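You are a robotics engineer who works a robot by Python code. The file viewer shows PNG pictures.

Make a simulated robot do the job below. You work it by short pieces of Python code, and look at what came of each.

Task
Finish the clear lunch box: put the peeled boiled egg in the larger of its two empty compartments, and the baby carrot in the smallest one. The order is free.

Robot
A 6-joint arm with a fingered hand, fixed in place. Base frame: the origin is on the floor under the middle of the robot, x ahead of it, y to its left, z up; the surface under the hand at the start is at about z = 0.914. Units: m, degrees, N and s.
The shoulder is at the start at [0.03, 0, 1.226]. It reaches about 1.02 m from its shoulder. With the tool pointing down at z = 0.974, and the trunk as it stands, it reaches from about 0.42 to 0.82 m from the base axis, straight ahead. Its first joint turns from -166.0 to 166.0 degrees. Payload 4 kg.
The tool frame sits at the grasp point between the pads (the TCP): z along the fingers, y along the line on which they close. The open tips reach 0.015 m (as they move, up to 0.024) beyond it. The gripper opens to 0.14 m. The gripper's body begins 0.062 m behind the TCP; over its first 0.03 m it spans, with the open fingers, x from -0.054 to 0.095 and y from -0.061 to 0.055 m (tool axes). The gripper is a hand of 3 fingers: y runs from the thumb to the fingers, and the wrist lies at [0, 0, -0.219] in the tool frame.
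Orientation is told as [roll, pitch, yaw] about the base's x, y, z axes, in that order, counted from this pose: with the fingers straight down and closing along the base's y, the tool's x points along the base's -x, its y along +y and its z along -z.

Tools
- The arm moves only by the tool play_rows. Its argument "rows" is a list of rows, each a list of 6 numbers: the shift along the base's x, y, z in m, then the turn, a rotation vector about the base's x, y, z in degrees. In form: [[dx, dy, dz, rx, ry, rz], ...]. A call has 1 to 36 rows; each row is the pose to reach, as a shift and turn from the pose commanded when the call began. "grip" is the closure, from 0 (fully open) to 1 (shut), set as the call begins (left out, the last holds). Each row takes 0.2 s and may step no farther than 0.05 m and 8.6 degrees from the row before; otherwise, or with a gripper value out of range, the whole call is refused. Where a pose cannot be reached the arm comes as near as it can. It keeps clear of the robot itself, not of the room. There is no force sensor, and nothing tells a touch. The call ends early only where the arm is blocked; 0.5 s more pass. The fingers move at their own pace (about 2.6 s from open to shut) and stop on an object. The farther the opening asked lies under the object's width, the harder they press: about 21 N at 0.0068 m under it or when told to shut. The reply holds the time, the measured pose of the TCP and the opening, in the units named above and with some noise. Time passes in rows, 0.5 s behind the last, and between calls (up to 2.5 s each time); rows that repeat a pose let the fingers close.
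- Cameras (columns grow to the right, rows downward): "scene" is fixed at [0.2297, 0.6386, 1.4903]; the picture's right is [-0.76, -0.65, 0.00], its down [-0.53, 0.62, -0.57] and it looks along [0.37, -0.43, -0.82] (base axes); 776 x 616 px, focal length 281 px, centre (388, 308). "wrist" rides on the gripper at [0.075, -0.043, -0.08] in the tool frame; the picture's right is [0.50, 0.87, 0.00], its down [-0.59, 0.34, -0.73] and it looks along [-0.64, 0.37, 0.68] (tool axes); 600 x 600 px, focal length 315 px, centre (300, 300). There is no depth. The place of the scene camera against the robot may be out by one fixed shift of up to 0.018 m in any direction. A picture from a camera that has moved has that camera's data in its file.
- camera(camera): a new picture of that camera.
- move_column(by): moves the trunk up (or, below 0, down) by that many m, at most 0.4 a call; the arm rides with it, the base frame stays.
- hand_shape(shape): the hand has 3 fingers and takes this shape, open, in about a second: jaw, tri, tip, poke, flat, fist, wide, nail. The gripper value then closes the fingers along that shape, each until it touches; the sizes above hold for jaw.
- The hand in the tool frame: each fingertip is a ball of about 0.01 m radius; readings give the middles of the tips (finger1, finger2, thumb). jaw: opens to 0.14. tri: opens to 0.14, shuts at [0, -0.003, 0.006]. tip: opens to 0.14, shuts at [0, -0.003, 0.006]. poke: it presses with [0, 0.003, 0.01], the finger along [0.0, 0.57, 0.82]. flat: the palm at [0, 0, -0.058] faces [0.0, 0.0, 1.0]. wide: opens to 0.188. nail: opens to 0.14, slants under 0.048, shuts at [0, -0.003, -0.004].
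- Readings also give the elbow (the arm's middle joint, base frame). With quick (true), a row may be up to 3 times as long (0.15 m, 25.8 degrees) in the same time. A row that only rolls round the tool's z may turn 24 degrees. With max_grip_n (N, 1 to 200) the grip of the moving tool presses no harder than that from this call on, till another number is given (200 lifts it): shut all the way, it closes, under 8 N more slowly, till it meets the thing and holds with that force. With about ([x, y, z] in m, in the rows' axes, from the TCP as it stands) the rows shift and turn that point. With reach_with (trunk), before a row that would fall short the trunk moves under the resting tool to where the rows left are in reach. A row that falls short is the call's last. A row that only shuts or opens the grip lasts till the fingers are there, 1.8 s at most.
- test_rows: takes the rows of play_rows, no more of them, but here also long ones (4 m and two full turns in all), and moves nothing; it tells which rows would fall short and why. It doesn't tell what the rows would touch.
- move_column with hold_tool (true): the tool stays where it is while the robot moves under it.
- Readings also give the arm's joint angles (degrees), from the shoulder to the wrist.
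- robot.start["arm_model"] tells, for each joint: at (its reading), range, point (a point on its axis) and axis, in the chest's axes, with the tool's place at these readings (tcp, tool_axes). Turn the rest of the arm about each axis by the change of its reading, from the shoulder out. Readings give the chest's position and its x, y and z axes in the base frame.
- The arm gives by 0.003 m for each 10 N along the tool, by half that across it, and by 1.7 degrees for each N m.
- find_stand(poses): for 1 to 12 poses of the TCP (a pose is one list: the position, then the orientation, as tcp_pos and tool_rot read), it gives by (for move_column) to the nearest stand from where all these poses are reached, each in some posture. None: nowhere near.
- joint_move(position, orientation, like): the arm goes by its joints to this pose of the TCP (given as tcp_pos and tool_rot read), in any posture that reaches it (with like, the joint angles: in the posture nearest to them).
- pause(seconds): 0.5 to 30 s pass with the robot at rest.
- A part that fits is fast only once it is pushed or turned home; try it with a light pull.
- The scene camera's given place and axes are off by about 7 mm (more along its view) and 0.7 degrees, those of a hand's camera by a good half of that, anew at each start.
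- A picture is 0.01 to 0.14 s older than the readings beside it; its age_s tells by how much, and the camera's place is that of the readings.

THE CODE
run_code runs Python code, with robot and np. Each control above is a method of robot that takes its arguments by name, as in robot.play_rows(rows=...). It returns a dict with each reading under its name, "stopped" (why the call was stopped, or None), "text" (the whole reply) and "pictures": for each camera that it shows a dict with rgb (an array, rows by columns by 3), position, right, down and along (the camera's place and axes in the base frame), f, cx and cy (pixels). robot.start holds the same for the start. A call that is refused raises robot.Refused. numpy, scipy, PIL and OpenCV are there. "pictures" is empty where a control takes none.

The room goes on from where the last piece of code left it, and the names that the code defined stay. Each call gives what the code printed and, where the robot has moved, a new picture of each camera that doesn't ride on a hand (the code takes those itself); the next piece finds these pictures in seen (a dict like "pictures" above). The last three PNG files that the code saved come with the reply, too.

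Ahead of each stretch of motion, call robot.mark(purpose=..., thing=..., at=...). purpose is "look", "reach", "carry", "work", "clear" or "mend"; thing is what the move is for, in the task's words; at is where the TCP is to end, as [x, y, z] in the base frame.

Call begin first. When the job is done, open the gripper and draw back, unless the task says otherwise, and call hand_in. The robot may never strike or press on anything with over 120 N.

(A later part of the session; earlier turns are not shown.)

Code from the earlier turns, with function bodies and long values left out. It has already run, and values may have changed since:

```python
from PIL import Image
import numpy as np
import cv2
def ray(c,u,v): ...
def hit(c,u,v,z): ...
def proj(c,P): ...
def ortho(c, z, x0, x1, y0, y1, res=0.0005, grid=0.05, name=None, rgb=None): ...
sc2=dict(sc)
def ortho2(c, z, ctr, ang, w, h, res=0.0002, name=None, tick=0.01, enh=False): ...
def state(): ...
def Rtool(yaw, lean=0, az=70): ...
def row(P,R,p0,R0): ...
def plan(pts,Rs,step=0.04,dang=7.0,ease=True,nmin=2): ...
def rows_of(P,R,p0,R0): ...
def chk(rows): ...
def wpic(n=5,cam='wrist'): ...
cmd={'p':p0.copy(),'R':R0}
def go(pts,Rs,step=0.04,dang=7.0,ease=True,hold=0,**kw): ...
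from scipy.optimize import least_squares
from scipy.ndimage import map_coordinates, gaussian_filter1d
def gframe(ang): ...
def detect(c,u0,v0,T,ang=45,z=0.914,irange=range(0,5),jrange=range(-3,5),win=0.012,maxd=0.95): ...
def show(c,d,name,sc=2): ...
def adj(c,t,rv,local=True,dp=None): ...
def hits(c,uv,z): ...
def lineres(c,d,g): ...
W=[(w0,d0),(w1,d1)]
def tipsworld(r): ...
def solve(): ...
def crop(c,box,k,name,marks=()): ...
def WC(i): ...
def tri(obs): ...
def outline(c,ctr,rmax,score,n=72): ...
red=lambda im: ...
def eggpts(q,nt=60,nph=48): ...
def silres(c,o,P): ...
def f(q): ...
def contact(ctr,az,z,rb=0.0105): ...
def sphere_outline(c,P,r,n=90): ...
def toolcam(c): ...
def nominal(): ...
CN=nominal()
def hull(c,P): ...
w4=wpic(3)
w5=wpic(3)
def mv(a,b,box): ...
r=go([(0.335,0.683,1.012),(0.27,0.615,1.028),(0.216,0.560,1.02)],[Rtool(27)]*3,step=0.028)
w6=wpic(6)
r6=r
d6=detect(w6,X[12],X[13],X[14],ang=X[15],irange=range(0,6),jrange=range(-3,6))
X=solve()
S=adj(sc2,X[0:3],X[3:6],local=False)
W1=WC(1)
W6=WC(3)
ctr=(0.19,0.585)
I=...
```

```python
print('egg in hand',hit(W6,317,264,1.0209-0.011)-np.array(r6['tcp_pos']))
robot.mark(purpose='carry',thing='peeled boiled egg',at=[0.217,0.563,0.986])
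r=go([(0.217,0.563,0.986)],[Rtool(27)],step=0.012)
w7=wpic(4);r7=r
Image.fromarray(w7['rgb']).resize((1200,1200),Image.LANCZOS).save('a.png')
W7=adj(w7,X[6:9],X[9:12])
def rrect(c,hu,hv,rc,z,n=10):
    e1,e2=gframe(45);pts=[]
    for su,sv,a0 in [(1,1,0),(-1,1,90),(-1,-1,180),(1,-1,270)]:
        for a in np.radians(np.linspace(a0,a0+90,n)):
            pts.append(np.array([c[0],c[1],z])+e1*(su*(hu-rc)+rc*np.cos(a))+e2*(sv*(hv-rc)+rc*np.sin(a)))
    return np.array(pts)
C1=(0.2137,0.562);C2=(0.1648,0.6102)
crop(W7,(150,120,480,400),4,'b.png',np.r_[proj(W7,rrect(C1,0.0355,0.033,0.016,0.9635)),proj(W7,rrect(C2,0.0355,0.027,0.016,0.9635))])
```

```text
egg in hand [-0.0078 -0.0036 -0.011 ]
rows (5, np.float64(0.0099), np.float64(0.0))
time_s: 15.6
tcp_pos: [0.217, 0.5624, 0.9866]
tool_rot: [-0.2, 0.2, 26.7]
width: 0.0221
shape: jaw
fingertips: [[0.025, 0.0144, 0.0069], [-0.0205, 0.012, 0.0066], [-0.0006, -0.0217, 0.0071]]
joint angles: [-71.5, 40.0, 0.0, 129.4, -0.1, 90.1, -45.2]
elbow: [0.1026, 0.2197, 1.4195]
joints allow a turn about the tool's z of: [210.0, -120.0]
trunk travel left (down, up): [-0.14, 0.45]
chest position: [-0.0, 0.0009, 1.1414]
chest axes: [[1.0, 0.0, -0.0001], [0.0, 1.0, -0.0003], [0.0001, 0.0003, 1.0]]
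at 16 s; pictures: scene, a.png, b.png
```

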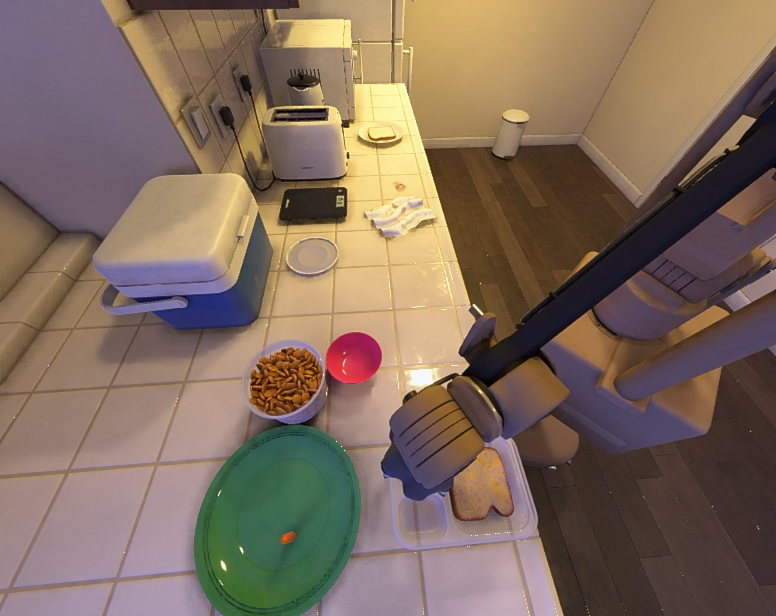

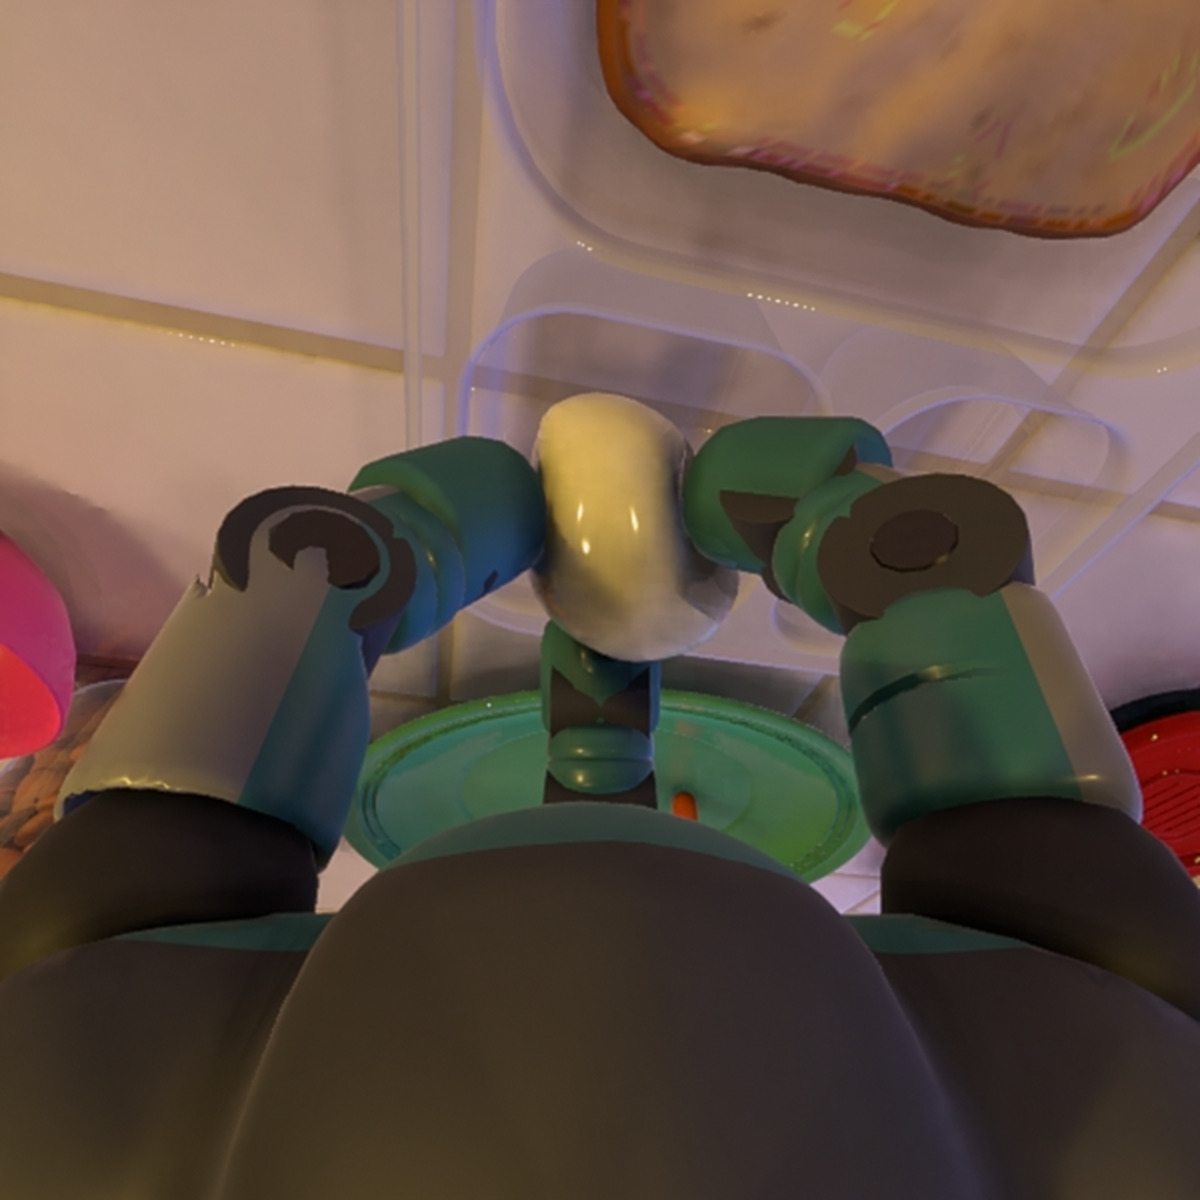

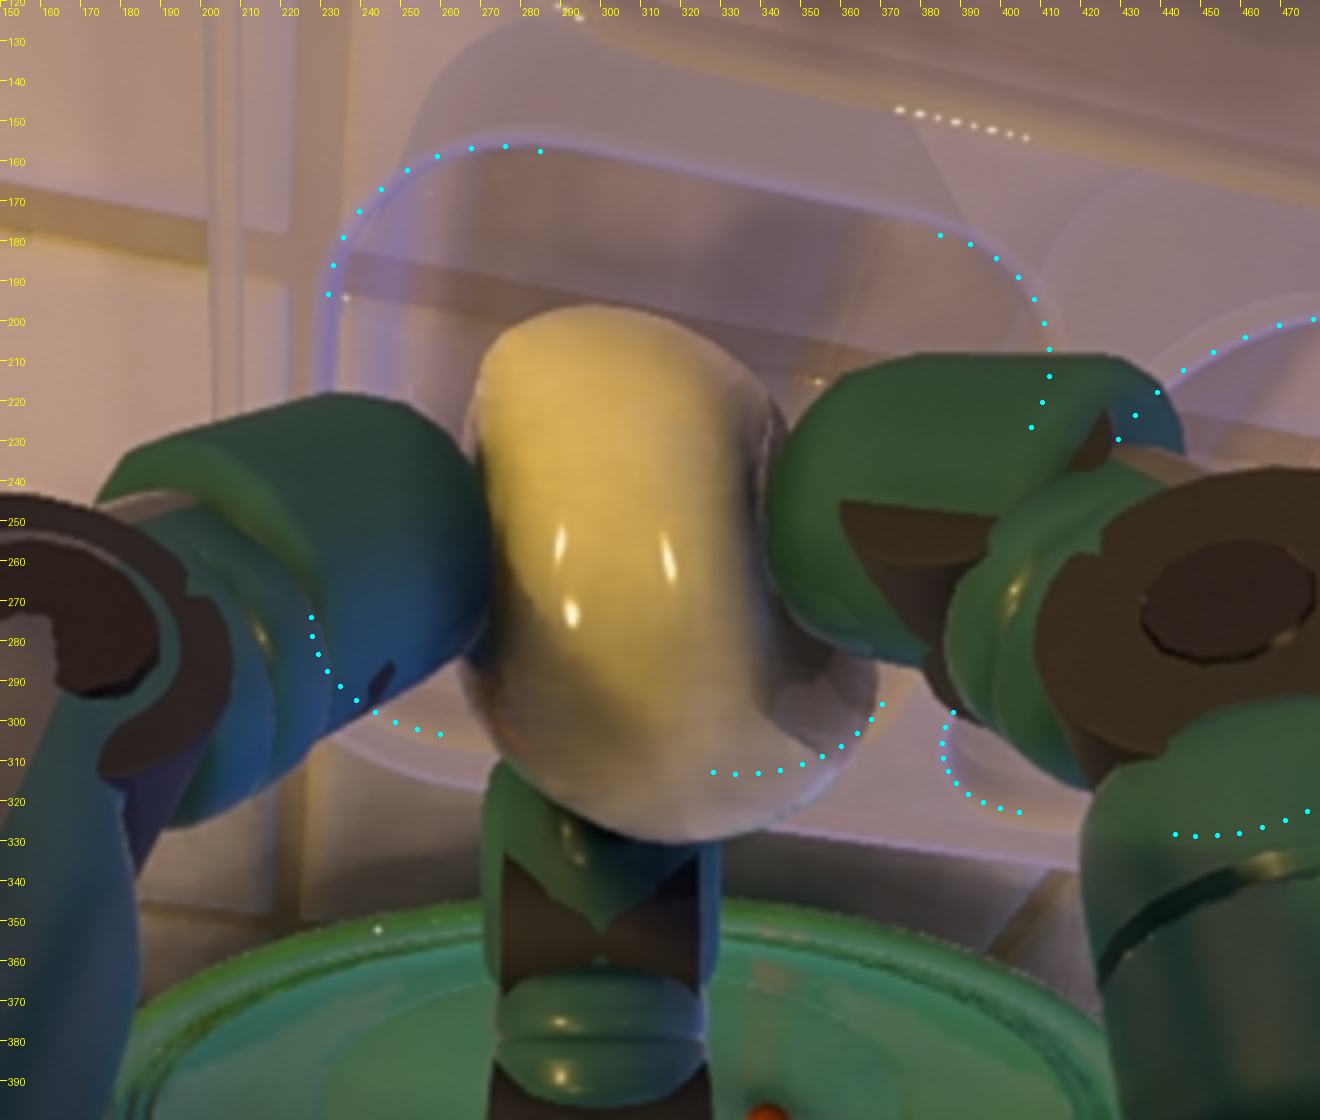

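```python
robot.mark(purpose='clear',thing='peeled boiled egg',at=[0.217,0.563,0.986])
r=robot.play_rows(rows=[[0,0,0,0,0,0]],grip=0.58);print(r['text'])
w8=wpic(4);r8=r
Image.fromarray(w8['rgb']).resize((1200,1200),Image.LANCZOS).save('a.png')
```

```text
time_s: 16.6
tcp_pos: [0.2172, 0.5626, 0.9862]
tool_rot: [-0.2, 0.2, 26.7]
width: 0.0589
shape: jaw
fingertips: [[0.0332, 0.0206, 0.0048], [-0.0342, 0.0197, 0.0049], [-0.0001, -0.0396, 0.0057]]
joint angles: [-71.5, 40.1, 0.0, 129.4, -0.1, 90.1, -45.2]
elbow: [0.1027, 0.2239, 1.4203]
joints allow a turn about the tool's z of: [210.0, -120.0]
trunk travel left (down, up): [-0.14, 0.45]
chest position: [-0.0001, 0.0008, 1.1414]
chest axes: [[1.0, 0.0, -0.0001], [0.0, 1.0, -0.0003], [0.0001, 0.0003, 1.0]]
at 17 s; pictures: scene, a.png
```

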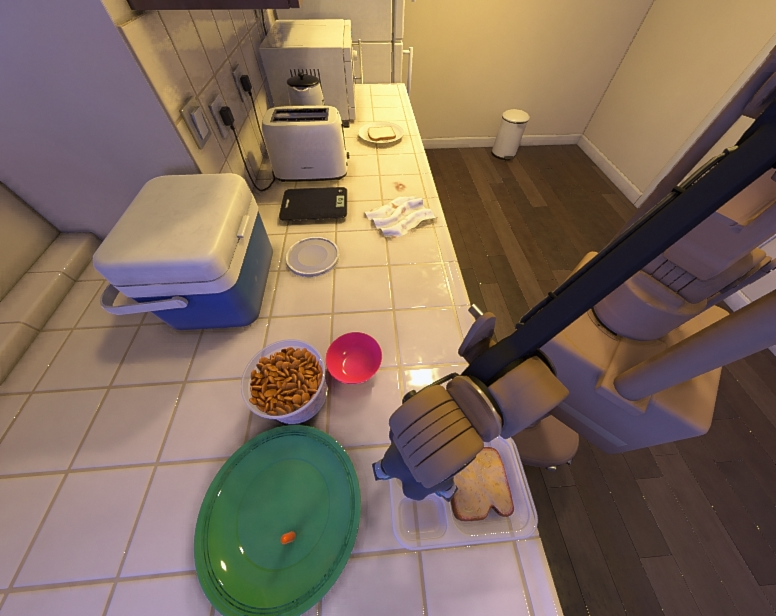

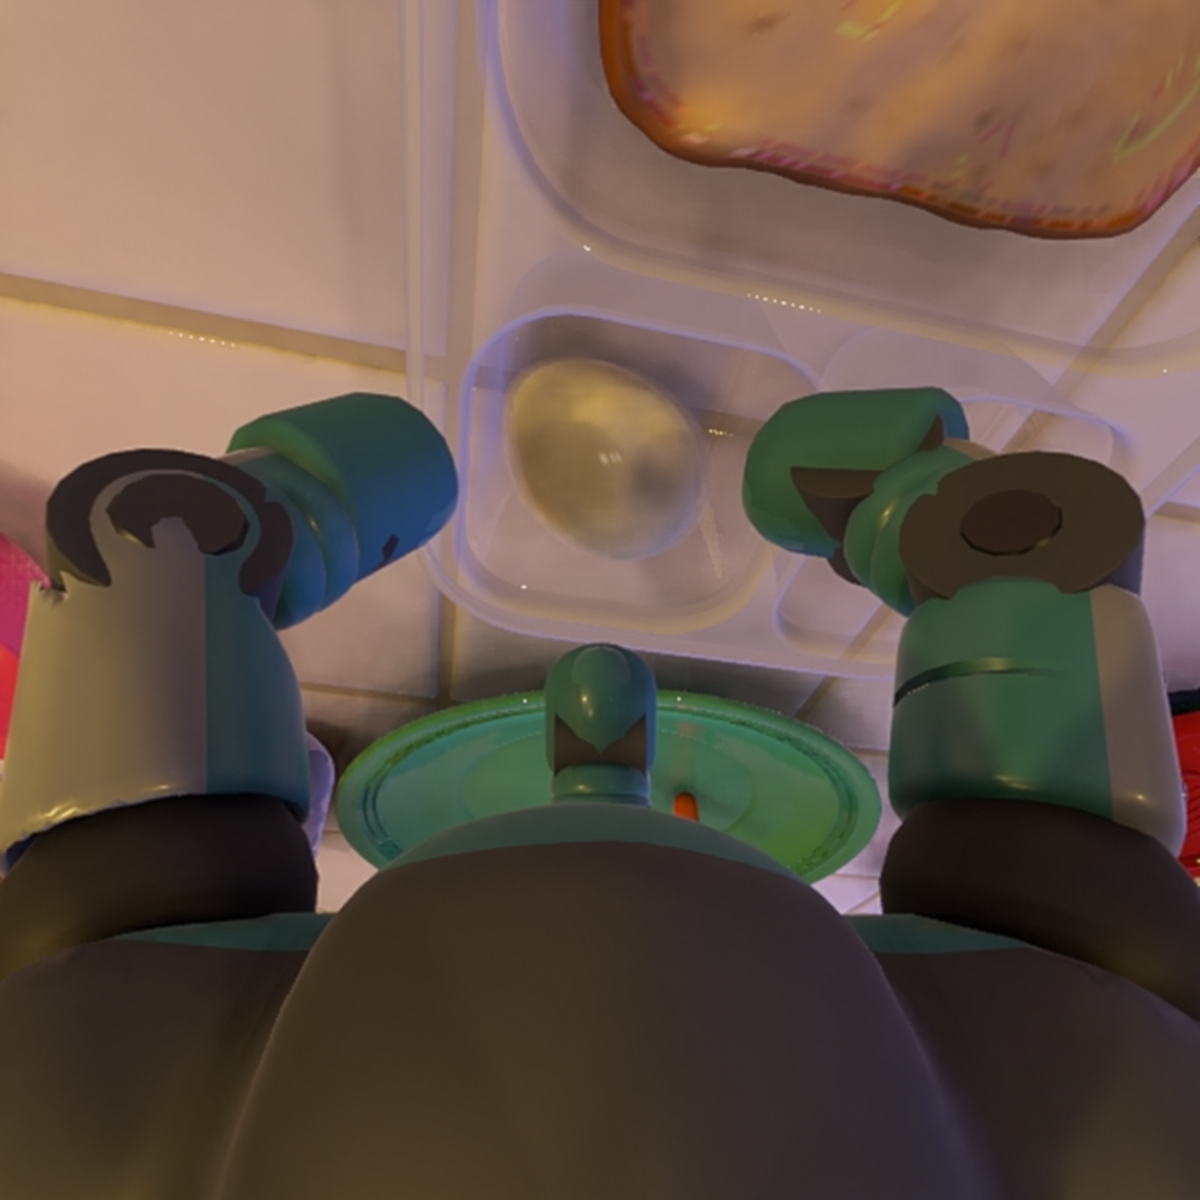

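```python
w9=wpic(1)
crop(w9,(200,120,440,340),4,'b.png')
robot.mark(purpose='reach',thing='baby carrot',at=[0.303,0.764,0.964])
RC=Rtool(27,15,45)
r=go([(0.221,0.572,1.02),(0.265,0.675,1.04),(0.302,0.762,1.015)],[Rtool(27),Rtool(27,8,45),RC],step=0.035,grip=0.74)
w10=wpic(6);r10=r;s10=wpic(4,'scene')
Image.fromarray(w10['rgb']).resize((1200,1200),Image.LANCZOS).save('a.png')
```

```text
rows (10, np.float64(0.0343), np.float64(2.09))
time_s: 19.6
tcp_pos: [0.3018, 0.7633, 1.0149]
tool_rot: [4.7, -14.4, 26.4]
width: 0.0367
shape: jaw
fingertips: [[0.0235, 0.0139, 0.0046], [-0.0254, 0.0136, 0.0045], [-0.0007, -0.028, 0.0047]]
joint angles: [-72.3, 64.9, 0.0, 101.7, -7.2, 76.6, -43.7]
elbow: [0.1287, 0.3143, 1.2955]
joints allow a turn about the tool's z of: [210.0, -120.0]
trunk travel left (down, up): [-0.14, 0.45]
chest position: [-0.0001, 0.0008, 1.1415]
chest axes: [[1.0, 0.0, -0.0001], [0.0, 1.0, -0.0003], [0.0001, 0.0003, 1.0]]
at 20 s; pictures: scene, b.png, a.png
```

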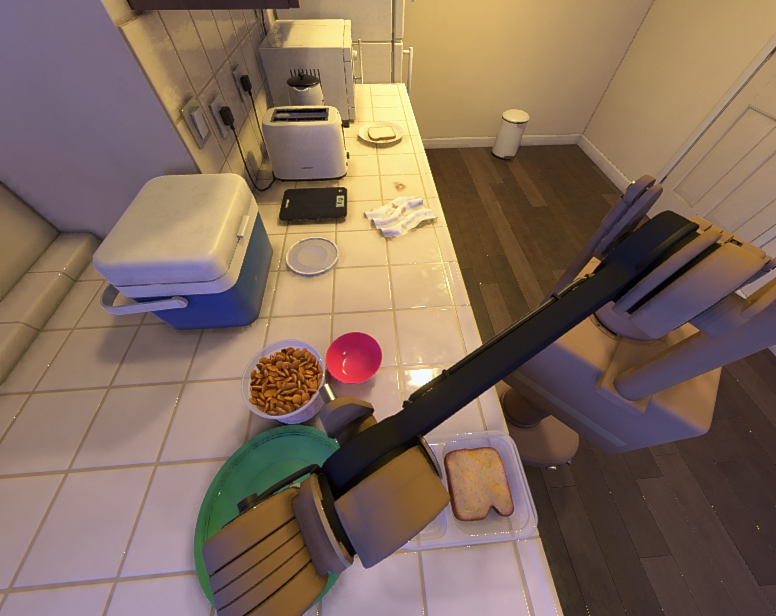

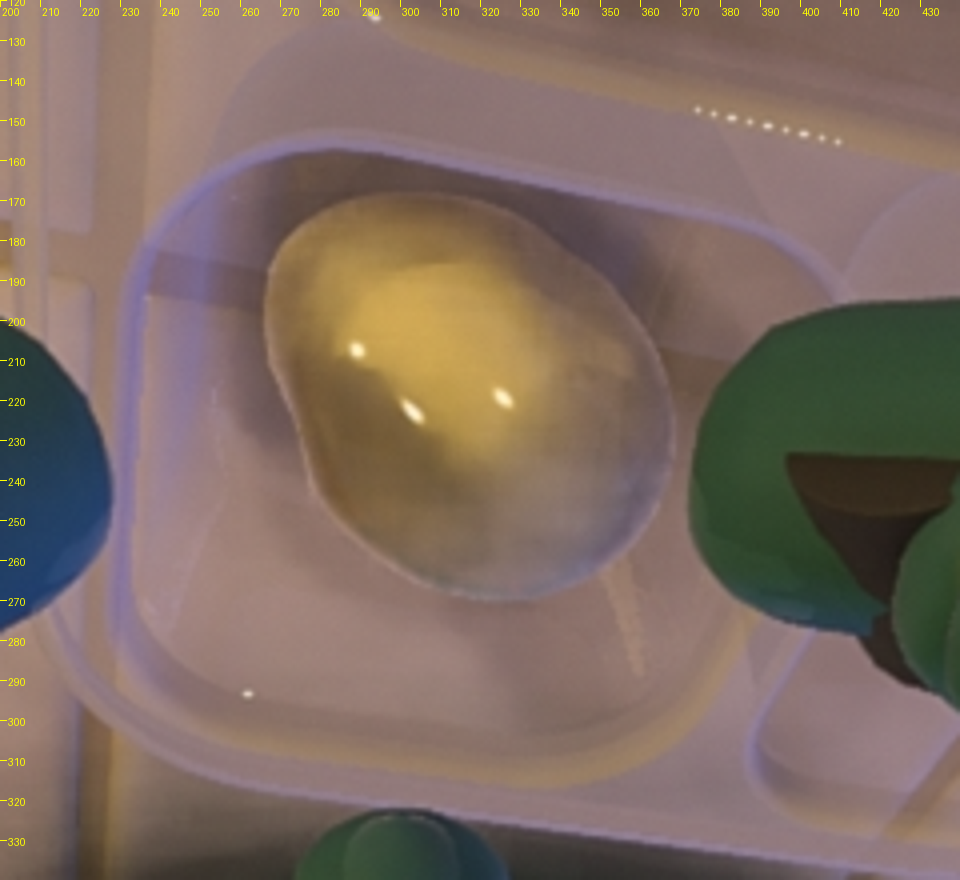

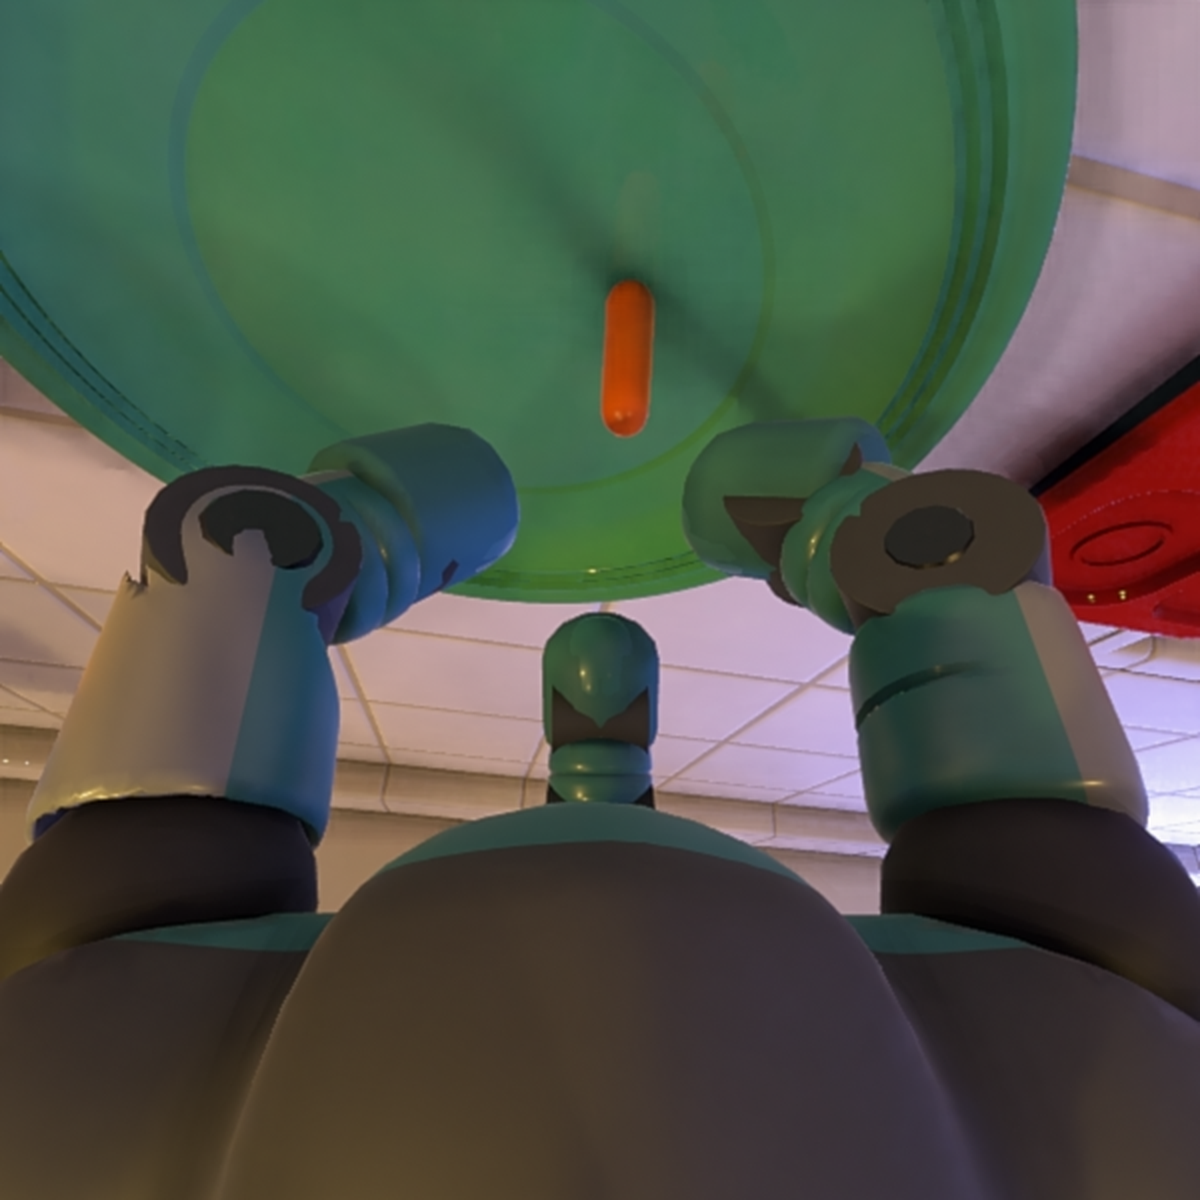

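```python
W10=adj(w10,X[6:9],X[9:12])
orange=lambda im:im[...,0]-im[...,1]
def outline2(c,a,b,rmax,n=16):
    F=orange(c['rgb'].astype(np.float32));a=np.array(a,float);b=np.array(b,float);t=(b-a)/np.linalg.norm(b-a);nn=np.array([-t[1],t[0]]);out=[]
    rays=[(a+(b-a)*s,sg*nn) for s in np.linspace(0.05,0.95,8) for sg in (1,-1)]
    for ang in np.radians(np.linspace(-70,70,7)):
        rays+=[(b,t*np.cos(ang)+nn*np.sin(ang)),(a,-t*np.cos(ang)+nn*np.sin(ang))]
    for p,d in rays:
        rr=np.arange(1,rmax,0.05);pr=map_coordinates(F,[p[1]+rr*d[1]-0.5,p[0]+rr*d[0]-0.5],order=1)
        i=np.argmin(gaussian_filter1d(pr,12,order=1,mode='nearest'));out.append(p+rr[i]*d)
    return np.array(out)
obs=[(W10,outline2(W10,(315,152),(312.5,207),18)),(W1,outline2(W1,(442.3,310),(453,335.5),9)),(S,outline2(S,(291,536),(285,539.5),8))]
def capres(c,o,A,B,R):
    out=[]
    for uv in o:
        d=ray(c,*uv);s=np.linspace(0,1,41)[:,None];P=A+(B-A)*s-c['position'];dist=np.linalg.norm(P-np.outer(P@d,d),axis=1)
        out.append(dist.min()-R)
    return np.array(out)
def f(q): return np.concatenate([capres(c,o,q[:3],q[3:6],q[6])*1000*w for (c,o),w in zip(obs,[2,0.7,0.7])])
o=least_squares(f,[0.304,0.765,0.927,0.304,0.765,0.965,0.006],loss='soft_l1',x_scale=1e-3)
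CA=o.x;print(CA,np.abs(o.fun).reshape(3,-1).mean(1))
for z in [0.927,0.965]: print(z,hit(W10,315,152,z),hit(W10,312.5,206,z))
print('W6 bottom',proj(W6,CA[:3]),proj(W6,CA[3:6]))
crop(W10,(270,120,360,240),8,'a.png',obs[0][1]);crop(W6,(310,350,380,420),10,'b.png',[proj(W6,CA[:3]),proj(W6,CA[3:6])])
print(tipsworld(r10),tipsworld(r10).mean(0))
```

```text
[0.304  0.7687 0.9265 0.3044 0.77   0.9614 0.0059] [0.4865 0.3269 1.0851]
0.927 [0.3036 0.7684 0.927 ] [0.3245 0.7998 0.927 ]
0.965 [0.2876 0.7446 0.965 ] [0.3029 0.7677 0.965 ]
W6 bottom [339.4741 374.5387] [342.4314 406.2068]
[[0.2759 0.7663 1.0057]
 [0.3184 0.7871 1.018 ]
 [0.3162 0.7397 1.0083]] [0.3035 0.7644 1.0107]
at 20 s; pictures: a.png, b.png
```

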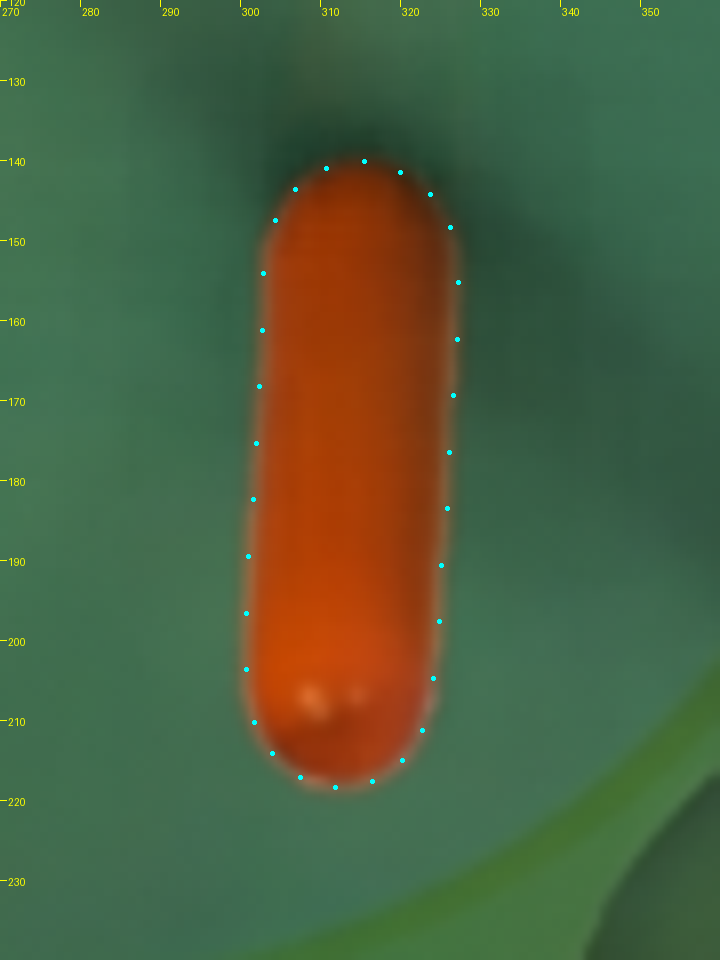

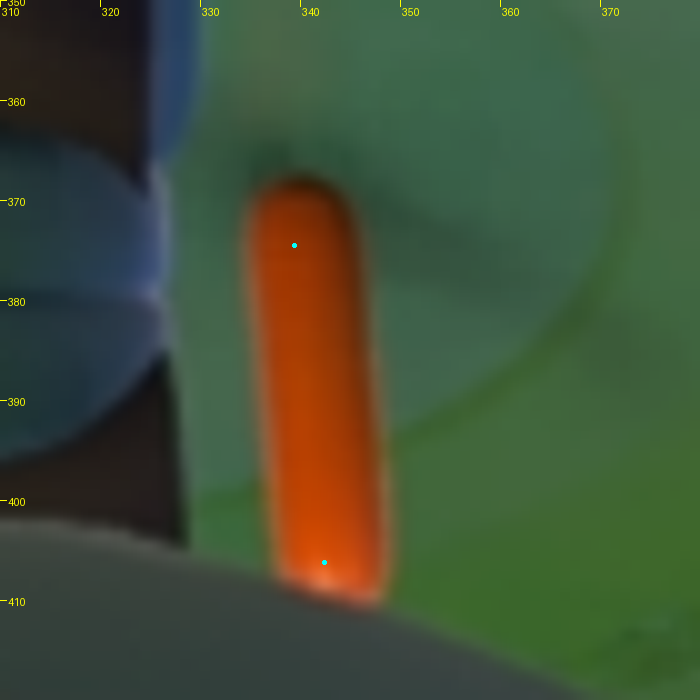

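```python
robot.mark(purpose='reach',thing='baby carrot',at=[0.3026,0.7656,0.963])
r=go([(0.3026,0.7656,0.963)],[RC],step=0.016)
w11=wpic(5);r11=r
W11=adj(w11,X[6:9],X[9:12])
tw=tipsworld(r11);print(tw,tw.mean(0))
crop(W11,(200,170,400,370),5,'a.png',[proj(W11,(0.3035,0.768,z)) for z in (0.9265,0.957,0.964)])
```

```text
rows (6, np.float64(0.0117), np.float64(0.0))
time_s: 21.2
tcp_pos: [0.3028, 0.7669, 0.9639]
tool_rot: [4.8, -14.5, 26.2]
width: 0.0367
shape: jaw
fingertips: [[0.0235, 0.0139, 0.0046], [-0.0254, 0.0136, 0.0045], [-0.0007, -0.028, 0.0047]]
joint angles: [-72.3, 68.9, 0.0, 106.5, -7.1, 76.6, -43.7]
elbow: [0.1338, 0.3228, 1.2708]
joints allow a turn about the tool's z of: [210.0, -120.0]
trunk travel left (down, up): [-0.14, 0.45]
chest position: [-0.0, 0.001, 1.1415]
chest axes: [[1.0, 0.0, -0.0002], [0.0, 1.0, -0.0004], [0.0002, 0.0004, 1.0]]
[[0.2769 0.77   0.9547]
 [0.3195 0.7906 0.967 ]
 [0.3171 0.7433 0.9573]] [0.3045 0.768  0.9597]
at 21 s; pictures: scene, a.png
```

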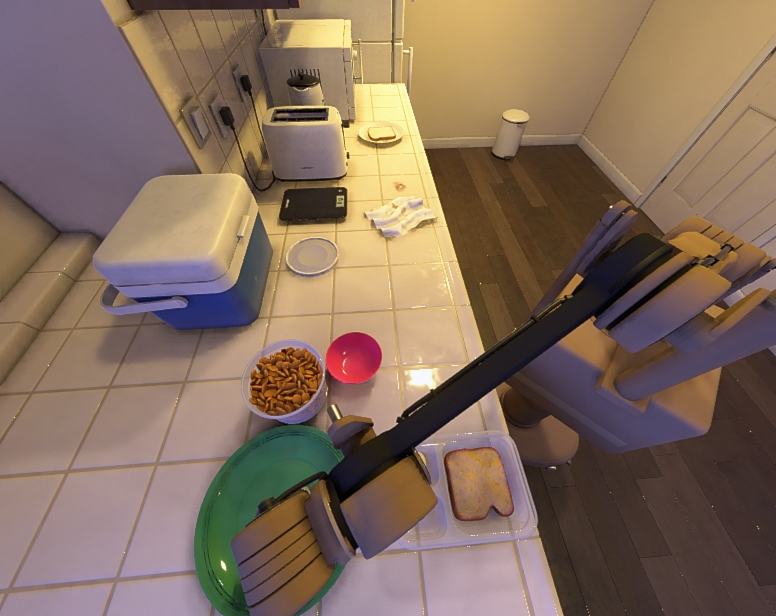

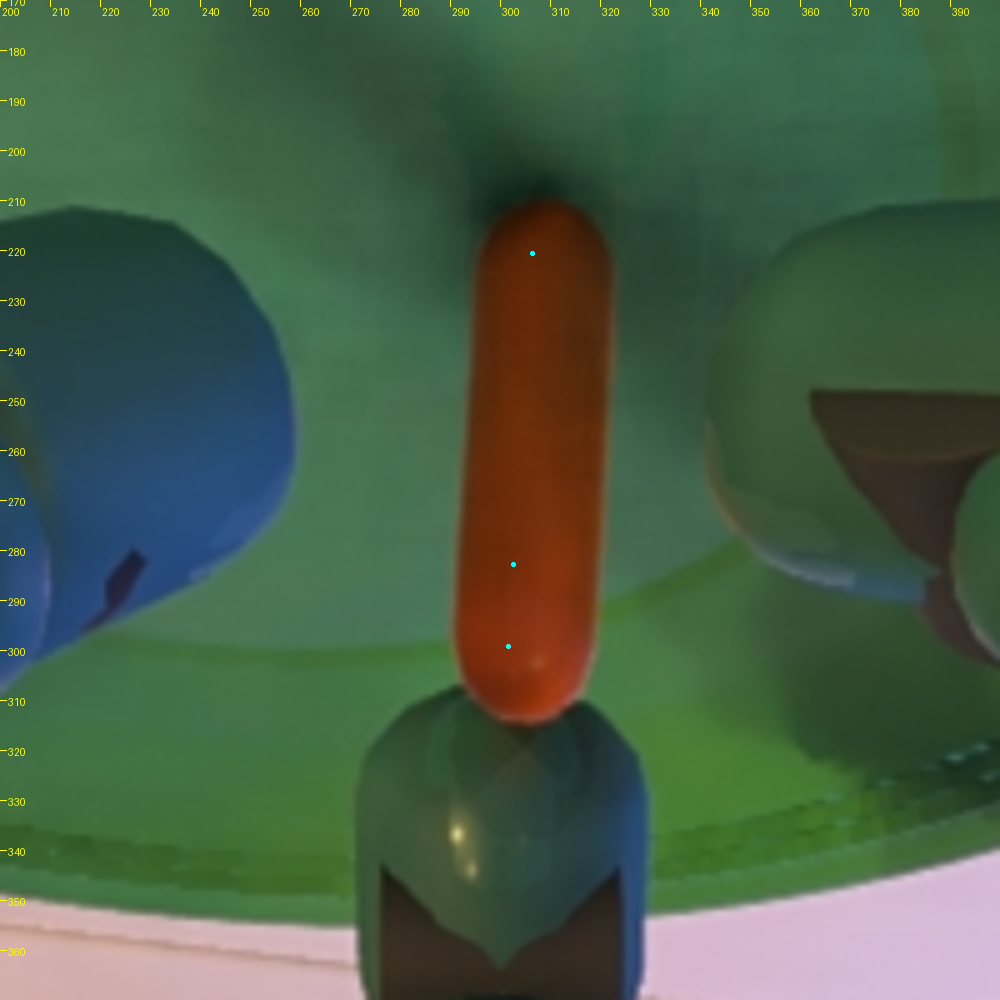

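```python
d=[-0.0009,0.0004,-0.003]
r=robot.play_rows(rows=[d+[0,0,0]]*4,grip=1.0,max_grip_n=4);print(r['text'])
cmd['p']=cmd['p']+np.array(d)
w12=wpic(3);r12=r
crop(w12,(200,170,400,370),5,'a.png')
```

```text
time_s: 22.4
tcp_pos: [0.3022, 0.7675, 0.9604]
tool_rot: [4.8, -14.5, 26.2]
width: 0.0114
shape: jaw
fingertips: [[0.0137, 0.0081, 0.0078], [-0.0136, 0.0082, 0.0081], [0.0, -0.0146, 0.0067]]
joint angles: [-72.3, 69.3, 0.0, 106.9, -7.1, 76.6, -43.7]
elbow: [0.1361, 0.3224, 1.2697]
joints allow a turn about the tool's z of: [210.0, -120.0]
trunk travel left (down, up): [-0.14, 0.45]
chest position: [-0.0, 0.001, 1.1414]
chest axes: [[1.0, 0.0, -0.0001], [0.0, 1.0, -0.0004], [0.0001, 0.0004, 1.0]]
at 22 s; pictures: scene, a.png
```

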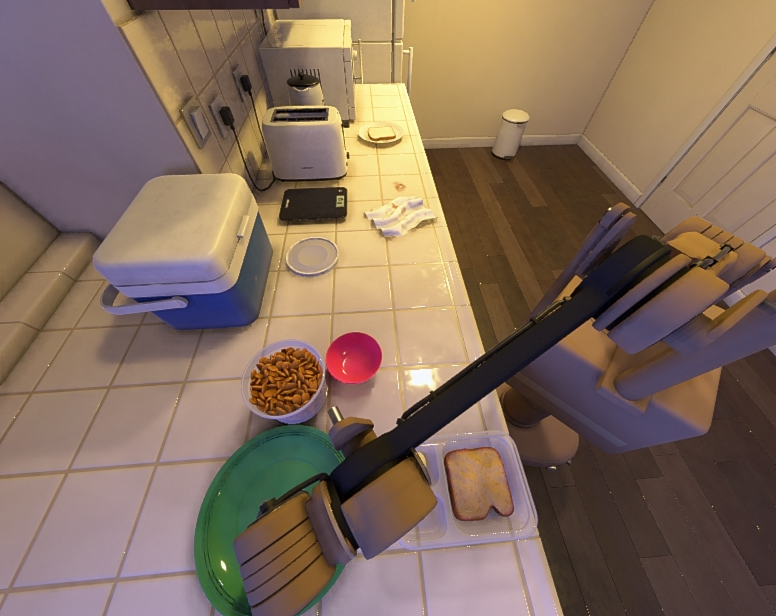

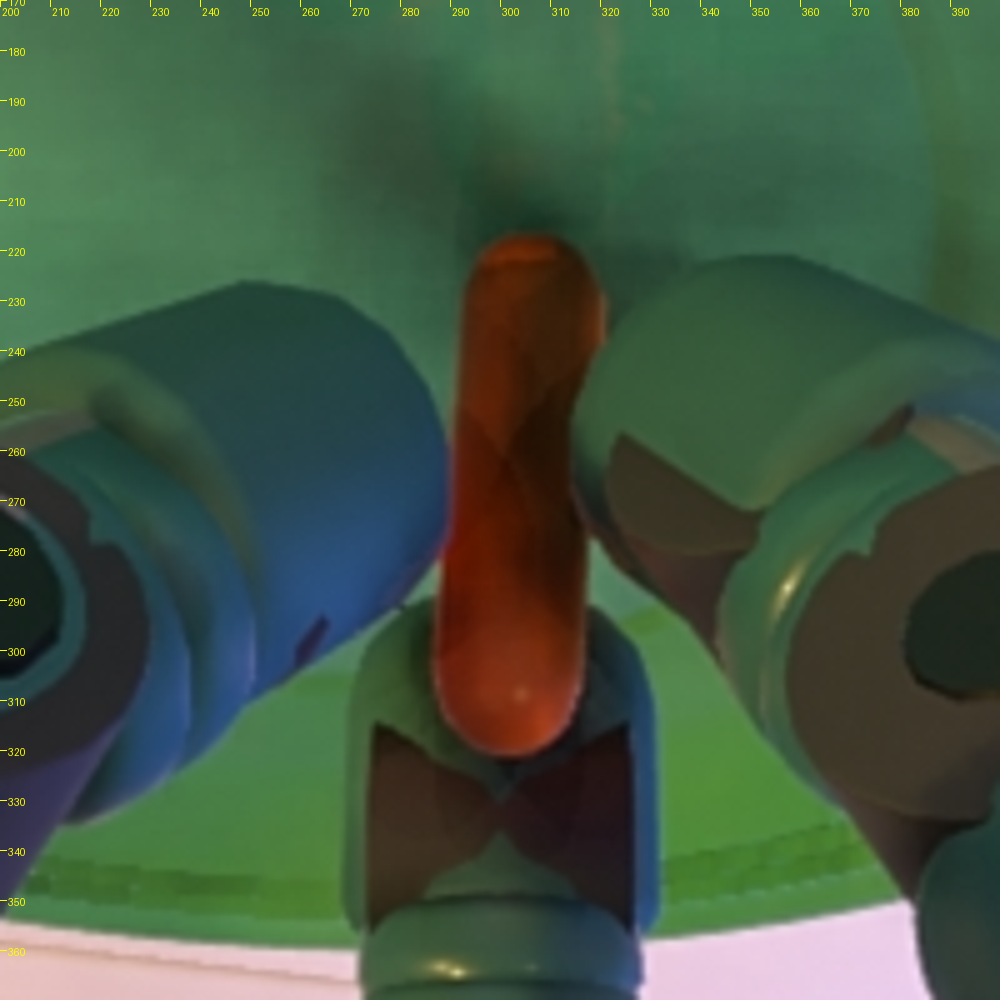

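```python
robot.mark(purpose='carry',thing='baby carrot',at=[0.161,0.606,0.98])
r=go([(0.300,0.764,0.99),(0.275,0.735,1.025),(0.21,0.66,1.035),(0.161,0.606,1.022)],[RC,Rtool(27,12,45),Rtool(27,5,45),Rtool(27)],step=0.028)
w13=wpic(6);r13=r;s13=wpic(4,'scene')
Image.fromarray(w13['rgb']).resize((1200,1200),Image.LANCZOS).save('a.png')
```

```text
rows (12, np.float64(0.0261), np.float64(1.72))
time_s: 25.4
tcp_pos: [0.1626, 0.6052, 1.0226]
tool_rot: [0.0, -0.1, 26.7]
width: 0.0094
shape: jaw
fingertips: [[0.013, 0.0077, 0.0084], [-0.0116, 0.0071, 0.0068], [0.0006, -0.0128, 0.0053]]
joint angles: [-77.7, 40.0, 0.0, 121.8, 0.0, 90.0, -39.0]
elbow: [0.0781, 0.2258, 1.4183]
joints allow a turn about the tool's z of: [210.0, -130.0]
trunk travel left (down, up): [-0.14, 0.45]
chest position: [-0.0001, 0.0008, 1.1414]
chest axes: [[1.0, 0.0, -0.0001], [0.0, 1.0, -0.0003], [0.0001, 0.0003, 1.0]]
at 25 s; pictures: scene, a.png
```

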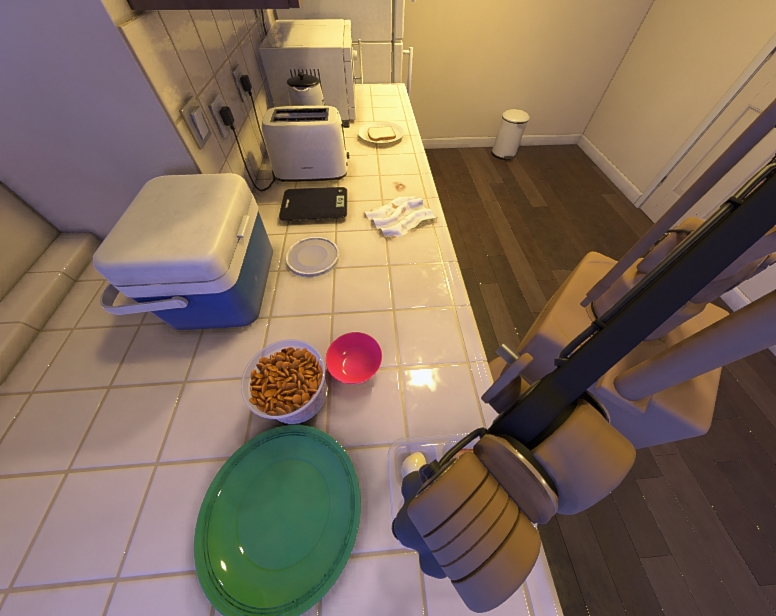

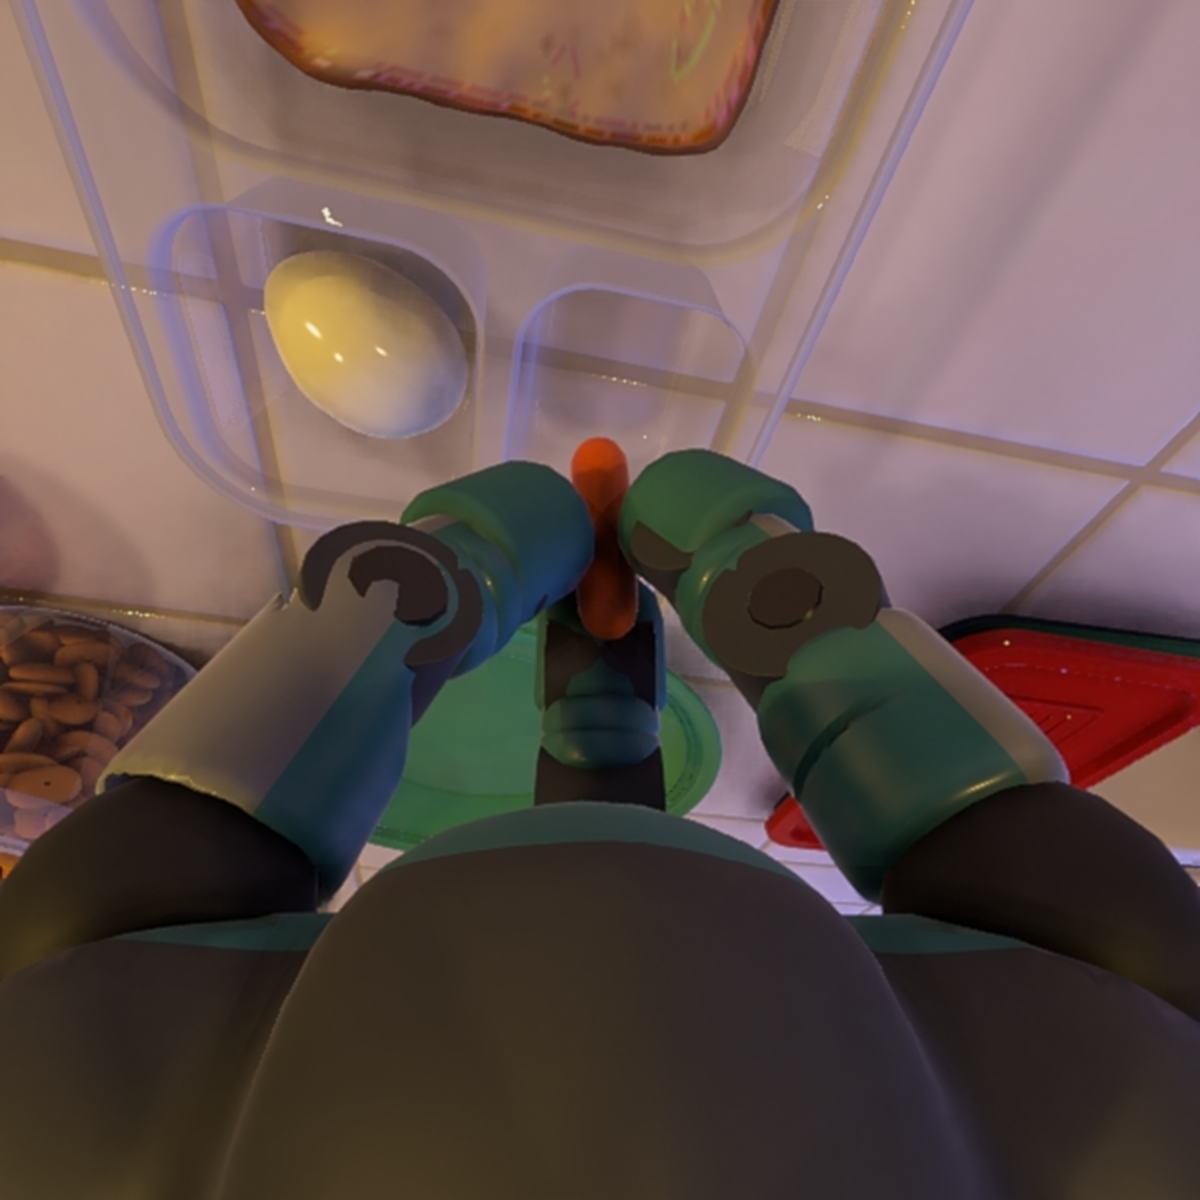

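```python
W13=adj(w13,X[6:9],X[9:12]);CT=adj(CN,X[6:9],X[9:12])
crop(W13,(200,120,440,360),5,'a.png',np.r_[proj(W13,rrect(C1,0.0355,0.033,0.016,0.9635)),proj(W13,rrect(C2,0.0355,0.027,0.016,0.9635))])
ra,rb=ray(CT,299.7,232),ray(CT,304,305.5)
ctr=np.array(r13['fingertips']).mean(0)
def f(q):
    A=CT['position']+q[0]*ra;B=CT['position']+q[1]*rb;t=(B-A)/np.linalg.norm(B-A)
    return np.r_[np.linalg.norm(B-A)-0.0375,np.cross(ctr-A,t)]*1000
o=least_squares(f,[0.14,0.117],x_scale=1e-3);A=CT['position']+o.x[0]*ra;B=CT['position']+o.x[1]*rb
Rw=Rtool(27).as_matrix()@np.diag([-1,1,-1]);e1,e2=gframe(45)
print('tool',A,B,o.fun,'tilt',np.degrees(np.arccos((A-B)[2]/np.linalg.norm(A-B))))
print('box uvz',[((Rw@P)@e1,(Rw@P)@e2,(Rw@P)[2]) for P in (A,B)])
# knuckle of finger 1 (disc on its side face)
rad=np.array([0.866,0.5,0]);tan=np.array([0.5,-0.866,0])
for name,uv in dict(open=(547,259),g48=(528,259),g58=(506,260),g74=(464,268),egg=(457,270),carrot=(392,298)).items():
    d=ray(CT,*uv);t=(0.0125-CT['position']@tan)/(d@tan);P=CT['position']+t*d;print(name,round(P@rad,4),round(P[2],4))
```

```text
tool [ 0.0037 -0.0034  0.0353] [-0.0007  0.0011 -0.0017] [ 0.     -0.6079  0.3862  0.12  ] tilt 9.711953548887479
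box uvz [(np.float64(-0.004564620552319515), np.float64(-0.0021212199500467896), np.float64(-0.035296058862272925)), (np.float64(0.0010437182062519642), np.float64(0.0008054869997915562), np.float64(0.0016665022352251313))]
open 0.0646 -0.0282
g48 0.0619 -0.0266
g58 0.0584 -0.0249
g74 0.0503 -0.023
egg 0.0488 -0.0228
carrot 0.0328 -0.0244
at 25 s; pictures: a.png
```

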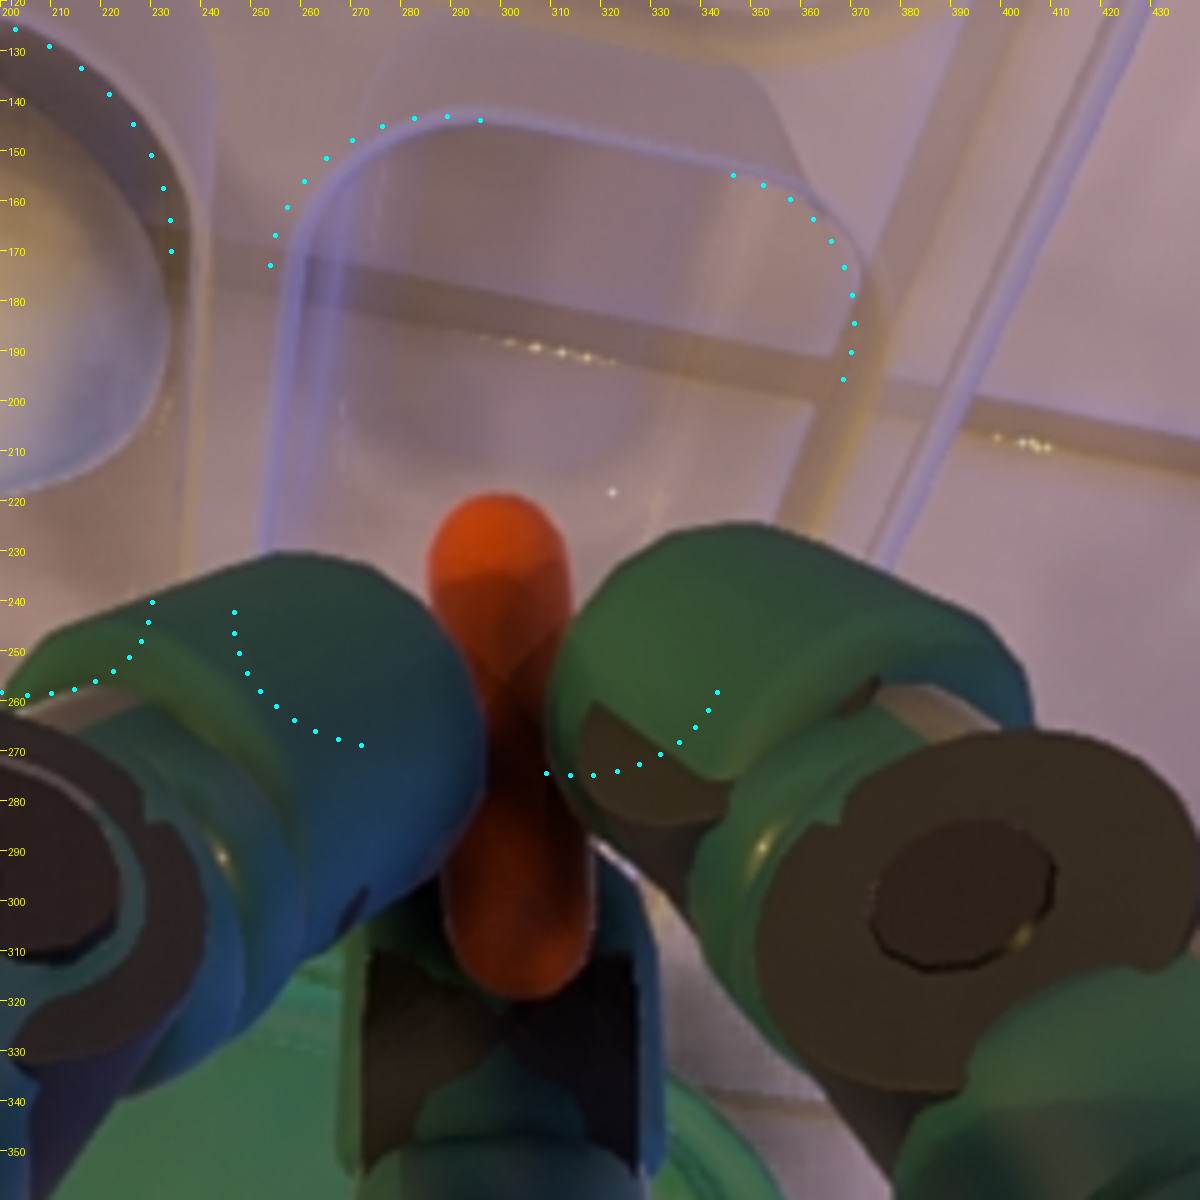

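```python
C2=(0.1637,0.6113);ZR=0.9635
def sd_rr(u,v,hu=0.0355,hv=0.027,rc=0.016):
    qx,qy=np.abs(u)-(hu-rc),np.abs(v)-(hv-rc)
    return np.hypot(np.maximum(qx,0),np.maximum(qy,0))+np.minimum(np.maximum(qx,qy),0)-rc
def lowest(du,dv,R,rt,marg=0.001):
    M=R.as_matrix()@np.diag([-1,1,-1]);pts=[]
    for a in (30,150,270):
        d=np.array([np.cos(np.radians(a)),np.sin(np.radians(a)),0])
        C=d*(rt+0.003)+[0,0,0.008];K=d*(rt+0.021)+[0,0,-0.024]
        pts+=[C+(K-C)*s for s in np.linspace(0,1,25)]
    P=np.array(pts)@M.T;u=P@e1+du;v=P@e2+dv;ins=np.maximum(-sd_rr(u,v),0);Rr=0.0128+marg
    need=np.where(ins<Rr,np.sqrt(np.maximum(Rr**2-ins**2,0))-P[:,2],-1)
    return ZR+need.max(),M
res=[]
for yaw in (15,27,36,45):
  for lean in (0,6,12):
    R=Rtool(yaw,lean,225);best=None
    for du in np.arange(-0.012,0.0121,0.001):
        for dv in np.arange(-0.008,0.0081,0.001):
            z,M=lowest(du,dv,R,0.0205);a=M@A;b=M@B
            if a@e1+du<-0.021: continue
            if best is None or z<best[0]: best=(z,du,dv,a@e1+du,a@e2+dv,b@e1+du,b@e2+dv,z+a[2]-0.006)
    print(yaw,lean,np.round(best,4))
```

```text
15 0 [ 0.9836 -0.007   0.     -0.0119 -0.0011 -0.0058  0.0006  0.9423]
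15 6 [ 0.9823 -0.006   0.     -0.0146 -0.0011 -0.0046  0.0006  0.9417]
15 12 [ 0.981  -0.006   0.     -0.0181 -0.0011 -0.0045  0.0006  0.9415]
27 0 [ 0.9836 -0.007   0.002  -0.0116 -0.0001 -0.006   0.0028  0.9423]
27 6 [ 0.9822 -0.005   0.003  -0.0132  0.0009 -0.0038  0.0038  0.9416]
27 12 [ 0.9807 -0.002   0.004  -0.0138  0.0019 -0.0006  0.0048  0.9411]
36 0 [ 0.9829 -0.003   0.004  -0.0072  0.0012 -0.0021  0.005   0.9416]
36 6 [ 0.9817 -0.004   0.005  -0.0118  0.0022 -0.0029  0.006   0.941 ]
36 12 [ 0.9812 -0.009   0.005  -0.0204  0.0022 -0.0078  0.006   0.9415]
45 0 [ 0.9818  0.      0.006  -0.0037  0.0026  0.0007  0.0071  0.9405]
45 6 [ 0.9828 -0.01    0.005  -0.0174  0.0016 -0.0091  0.0061  0.9421]
45 12 [ 0.9835 -0.01    0.003  -0.0209 -0.0004 -0.0089  0.0041  0.9437]
at 25 s; pictures: none, as the robot has not moved
```

```python
RP=Rtool(27,12,225)
print(lowest(-0.005,0.003,RP,0.0205)[0])
robot.mark(purpose='carry',thing='baby carrot',at=[0.157,0.6103,0.9815])
r=go([(0.157,0.6103,1.0),(0.157,0.6103,0.9815)],[Rtool(27,10,225),RP],step=0.012,dang=4)
w14=wpic(4);r14=r;W14=adj(w14,X[6:9],X[9:12])
crop(W14,(160,120,480,420),4,'a.png',proj(W14,rrect(C2,0.0355,0.027,0.016,0.9635)))
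q=np.array(r['tcp_pos'])-[C2[0],C2[1],0];print('u,v,z',q@e1,q@e2,q[2])
```

```text
0.9813007669352051
rows (7, np.float64(0.0084), np.float64(2.97))
time_s: 27.3
tcp_pos: [0.1583, 0.6113, 0.9824]
tool_rot: [-3.7, 11.4, 26.6]
width: 0.0095
shape: jaw
fingertips: [[0.013, 0.0077, 0.0084], [-0.0116, 0.0071, 0.0068], [0.0006, -0.0128, 0.0053]]
joint angles: [-76.0, 49.8, 0.0, 122.1, 6.2, 100.3, -40.4]
elbow: [0.0947, 0.2697, 1.3751]
joints allow a turn about the tool's z of: [210.0, -130.0]
trunk travel left (down, up): [-0.14, 0.45]
chest position: [-0.0002, 0.001, 1.1414]
chest axes: [[1.0, 0.0, 0.0], [0.0, 1.0, -0.0004], [0.0, 0.0004, 1.0]]
u,v,z -0.0038183766184073683 0.0038183766184073675 0.9824
at 27 s; pictures: scene, a.png
```

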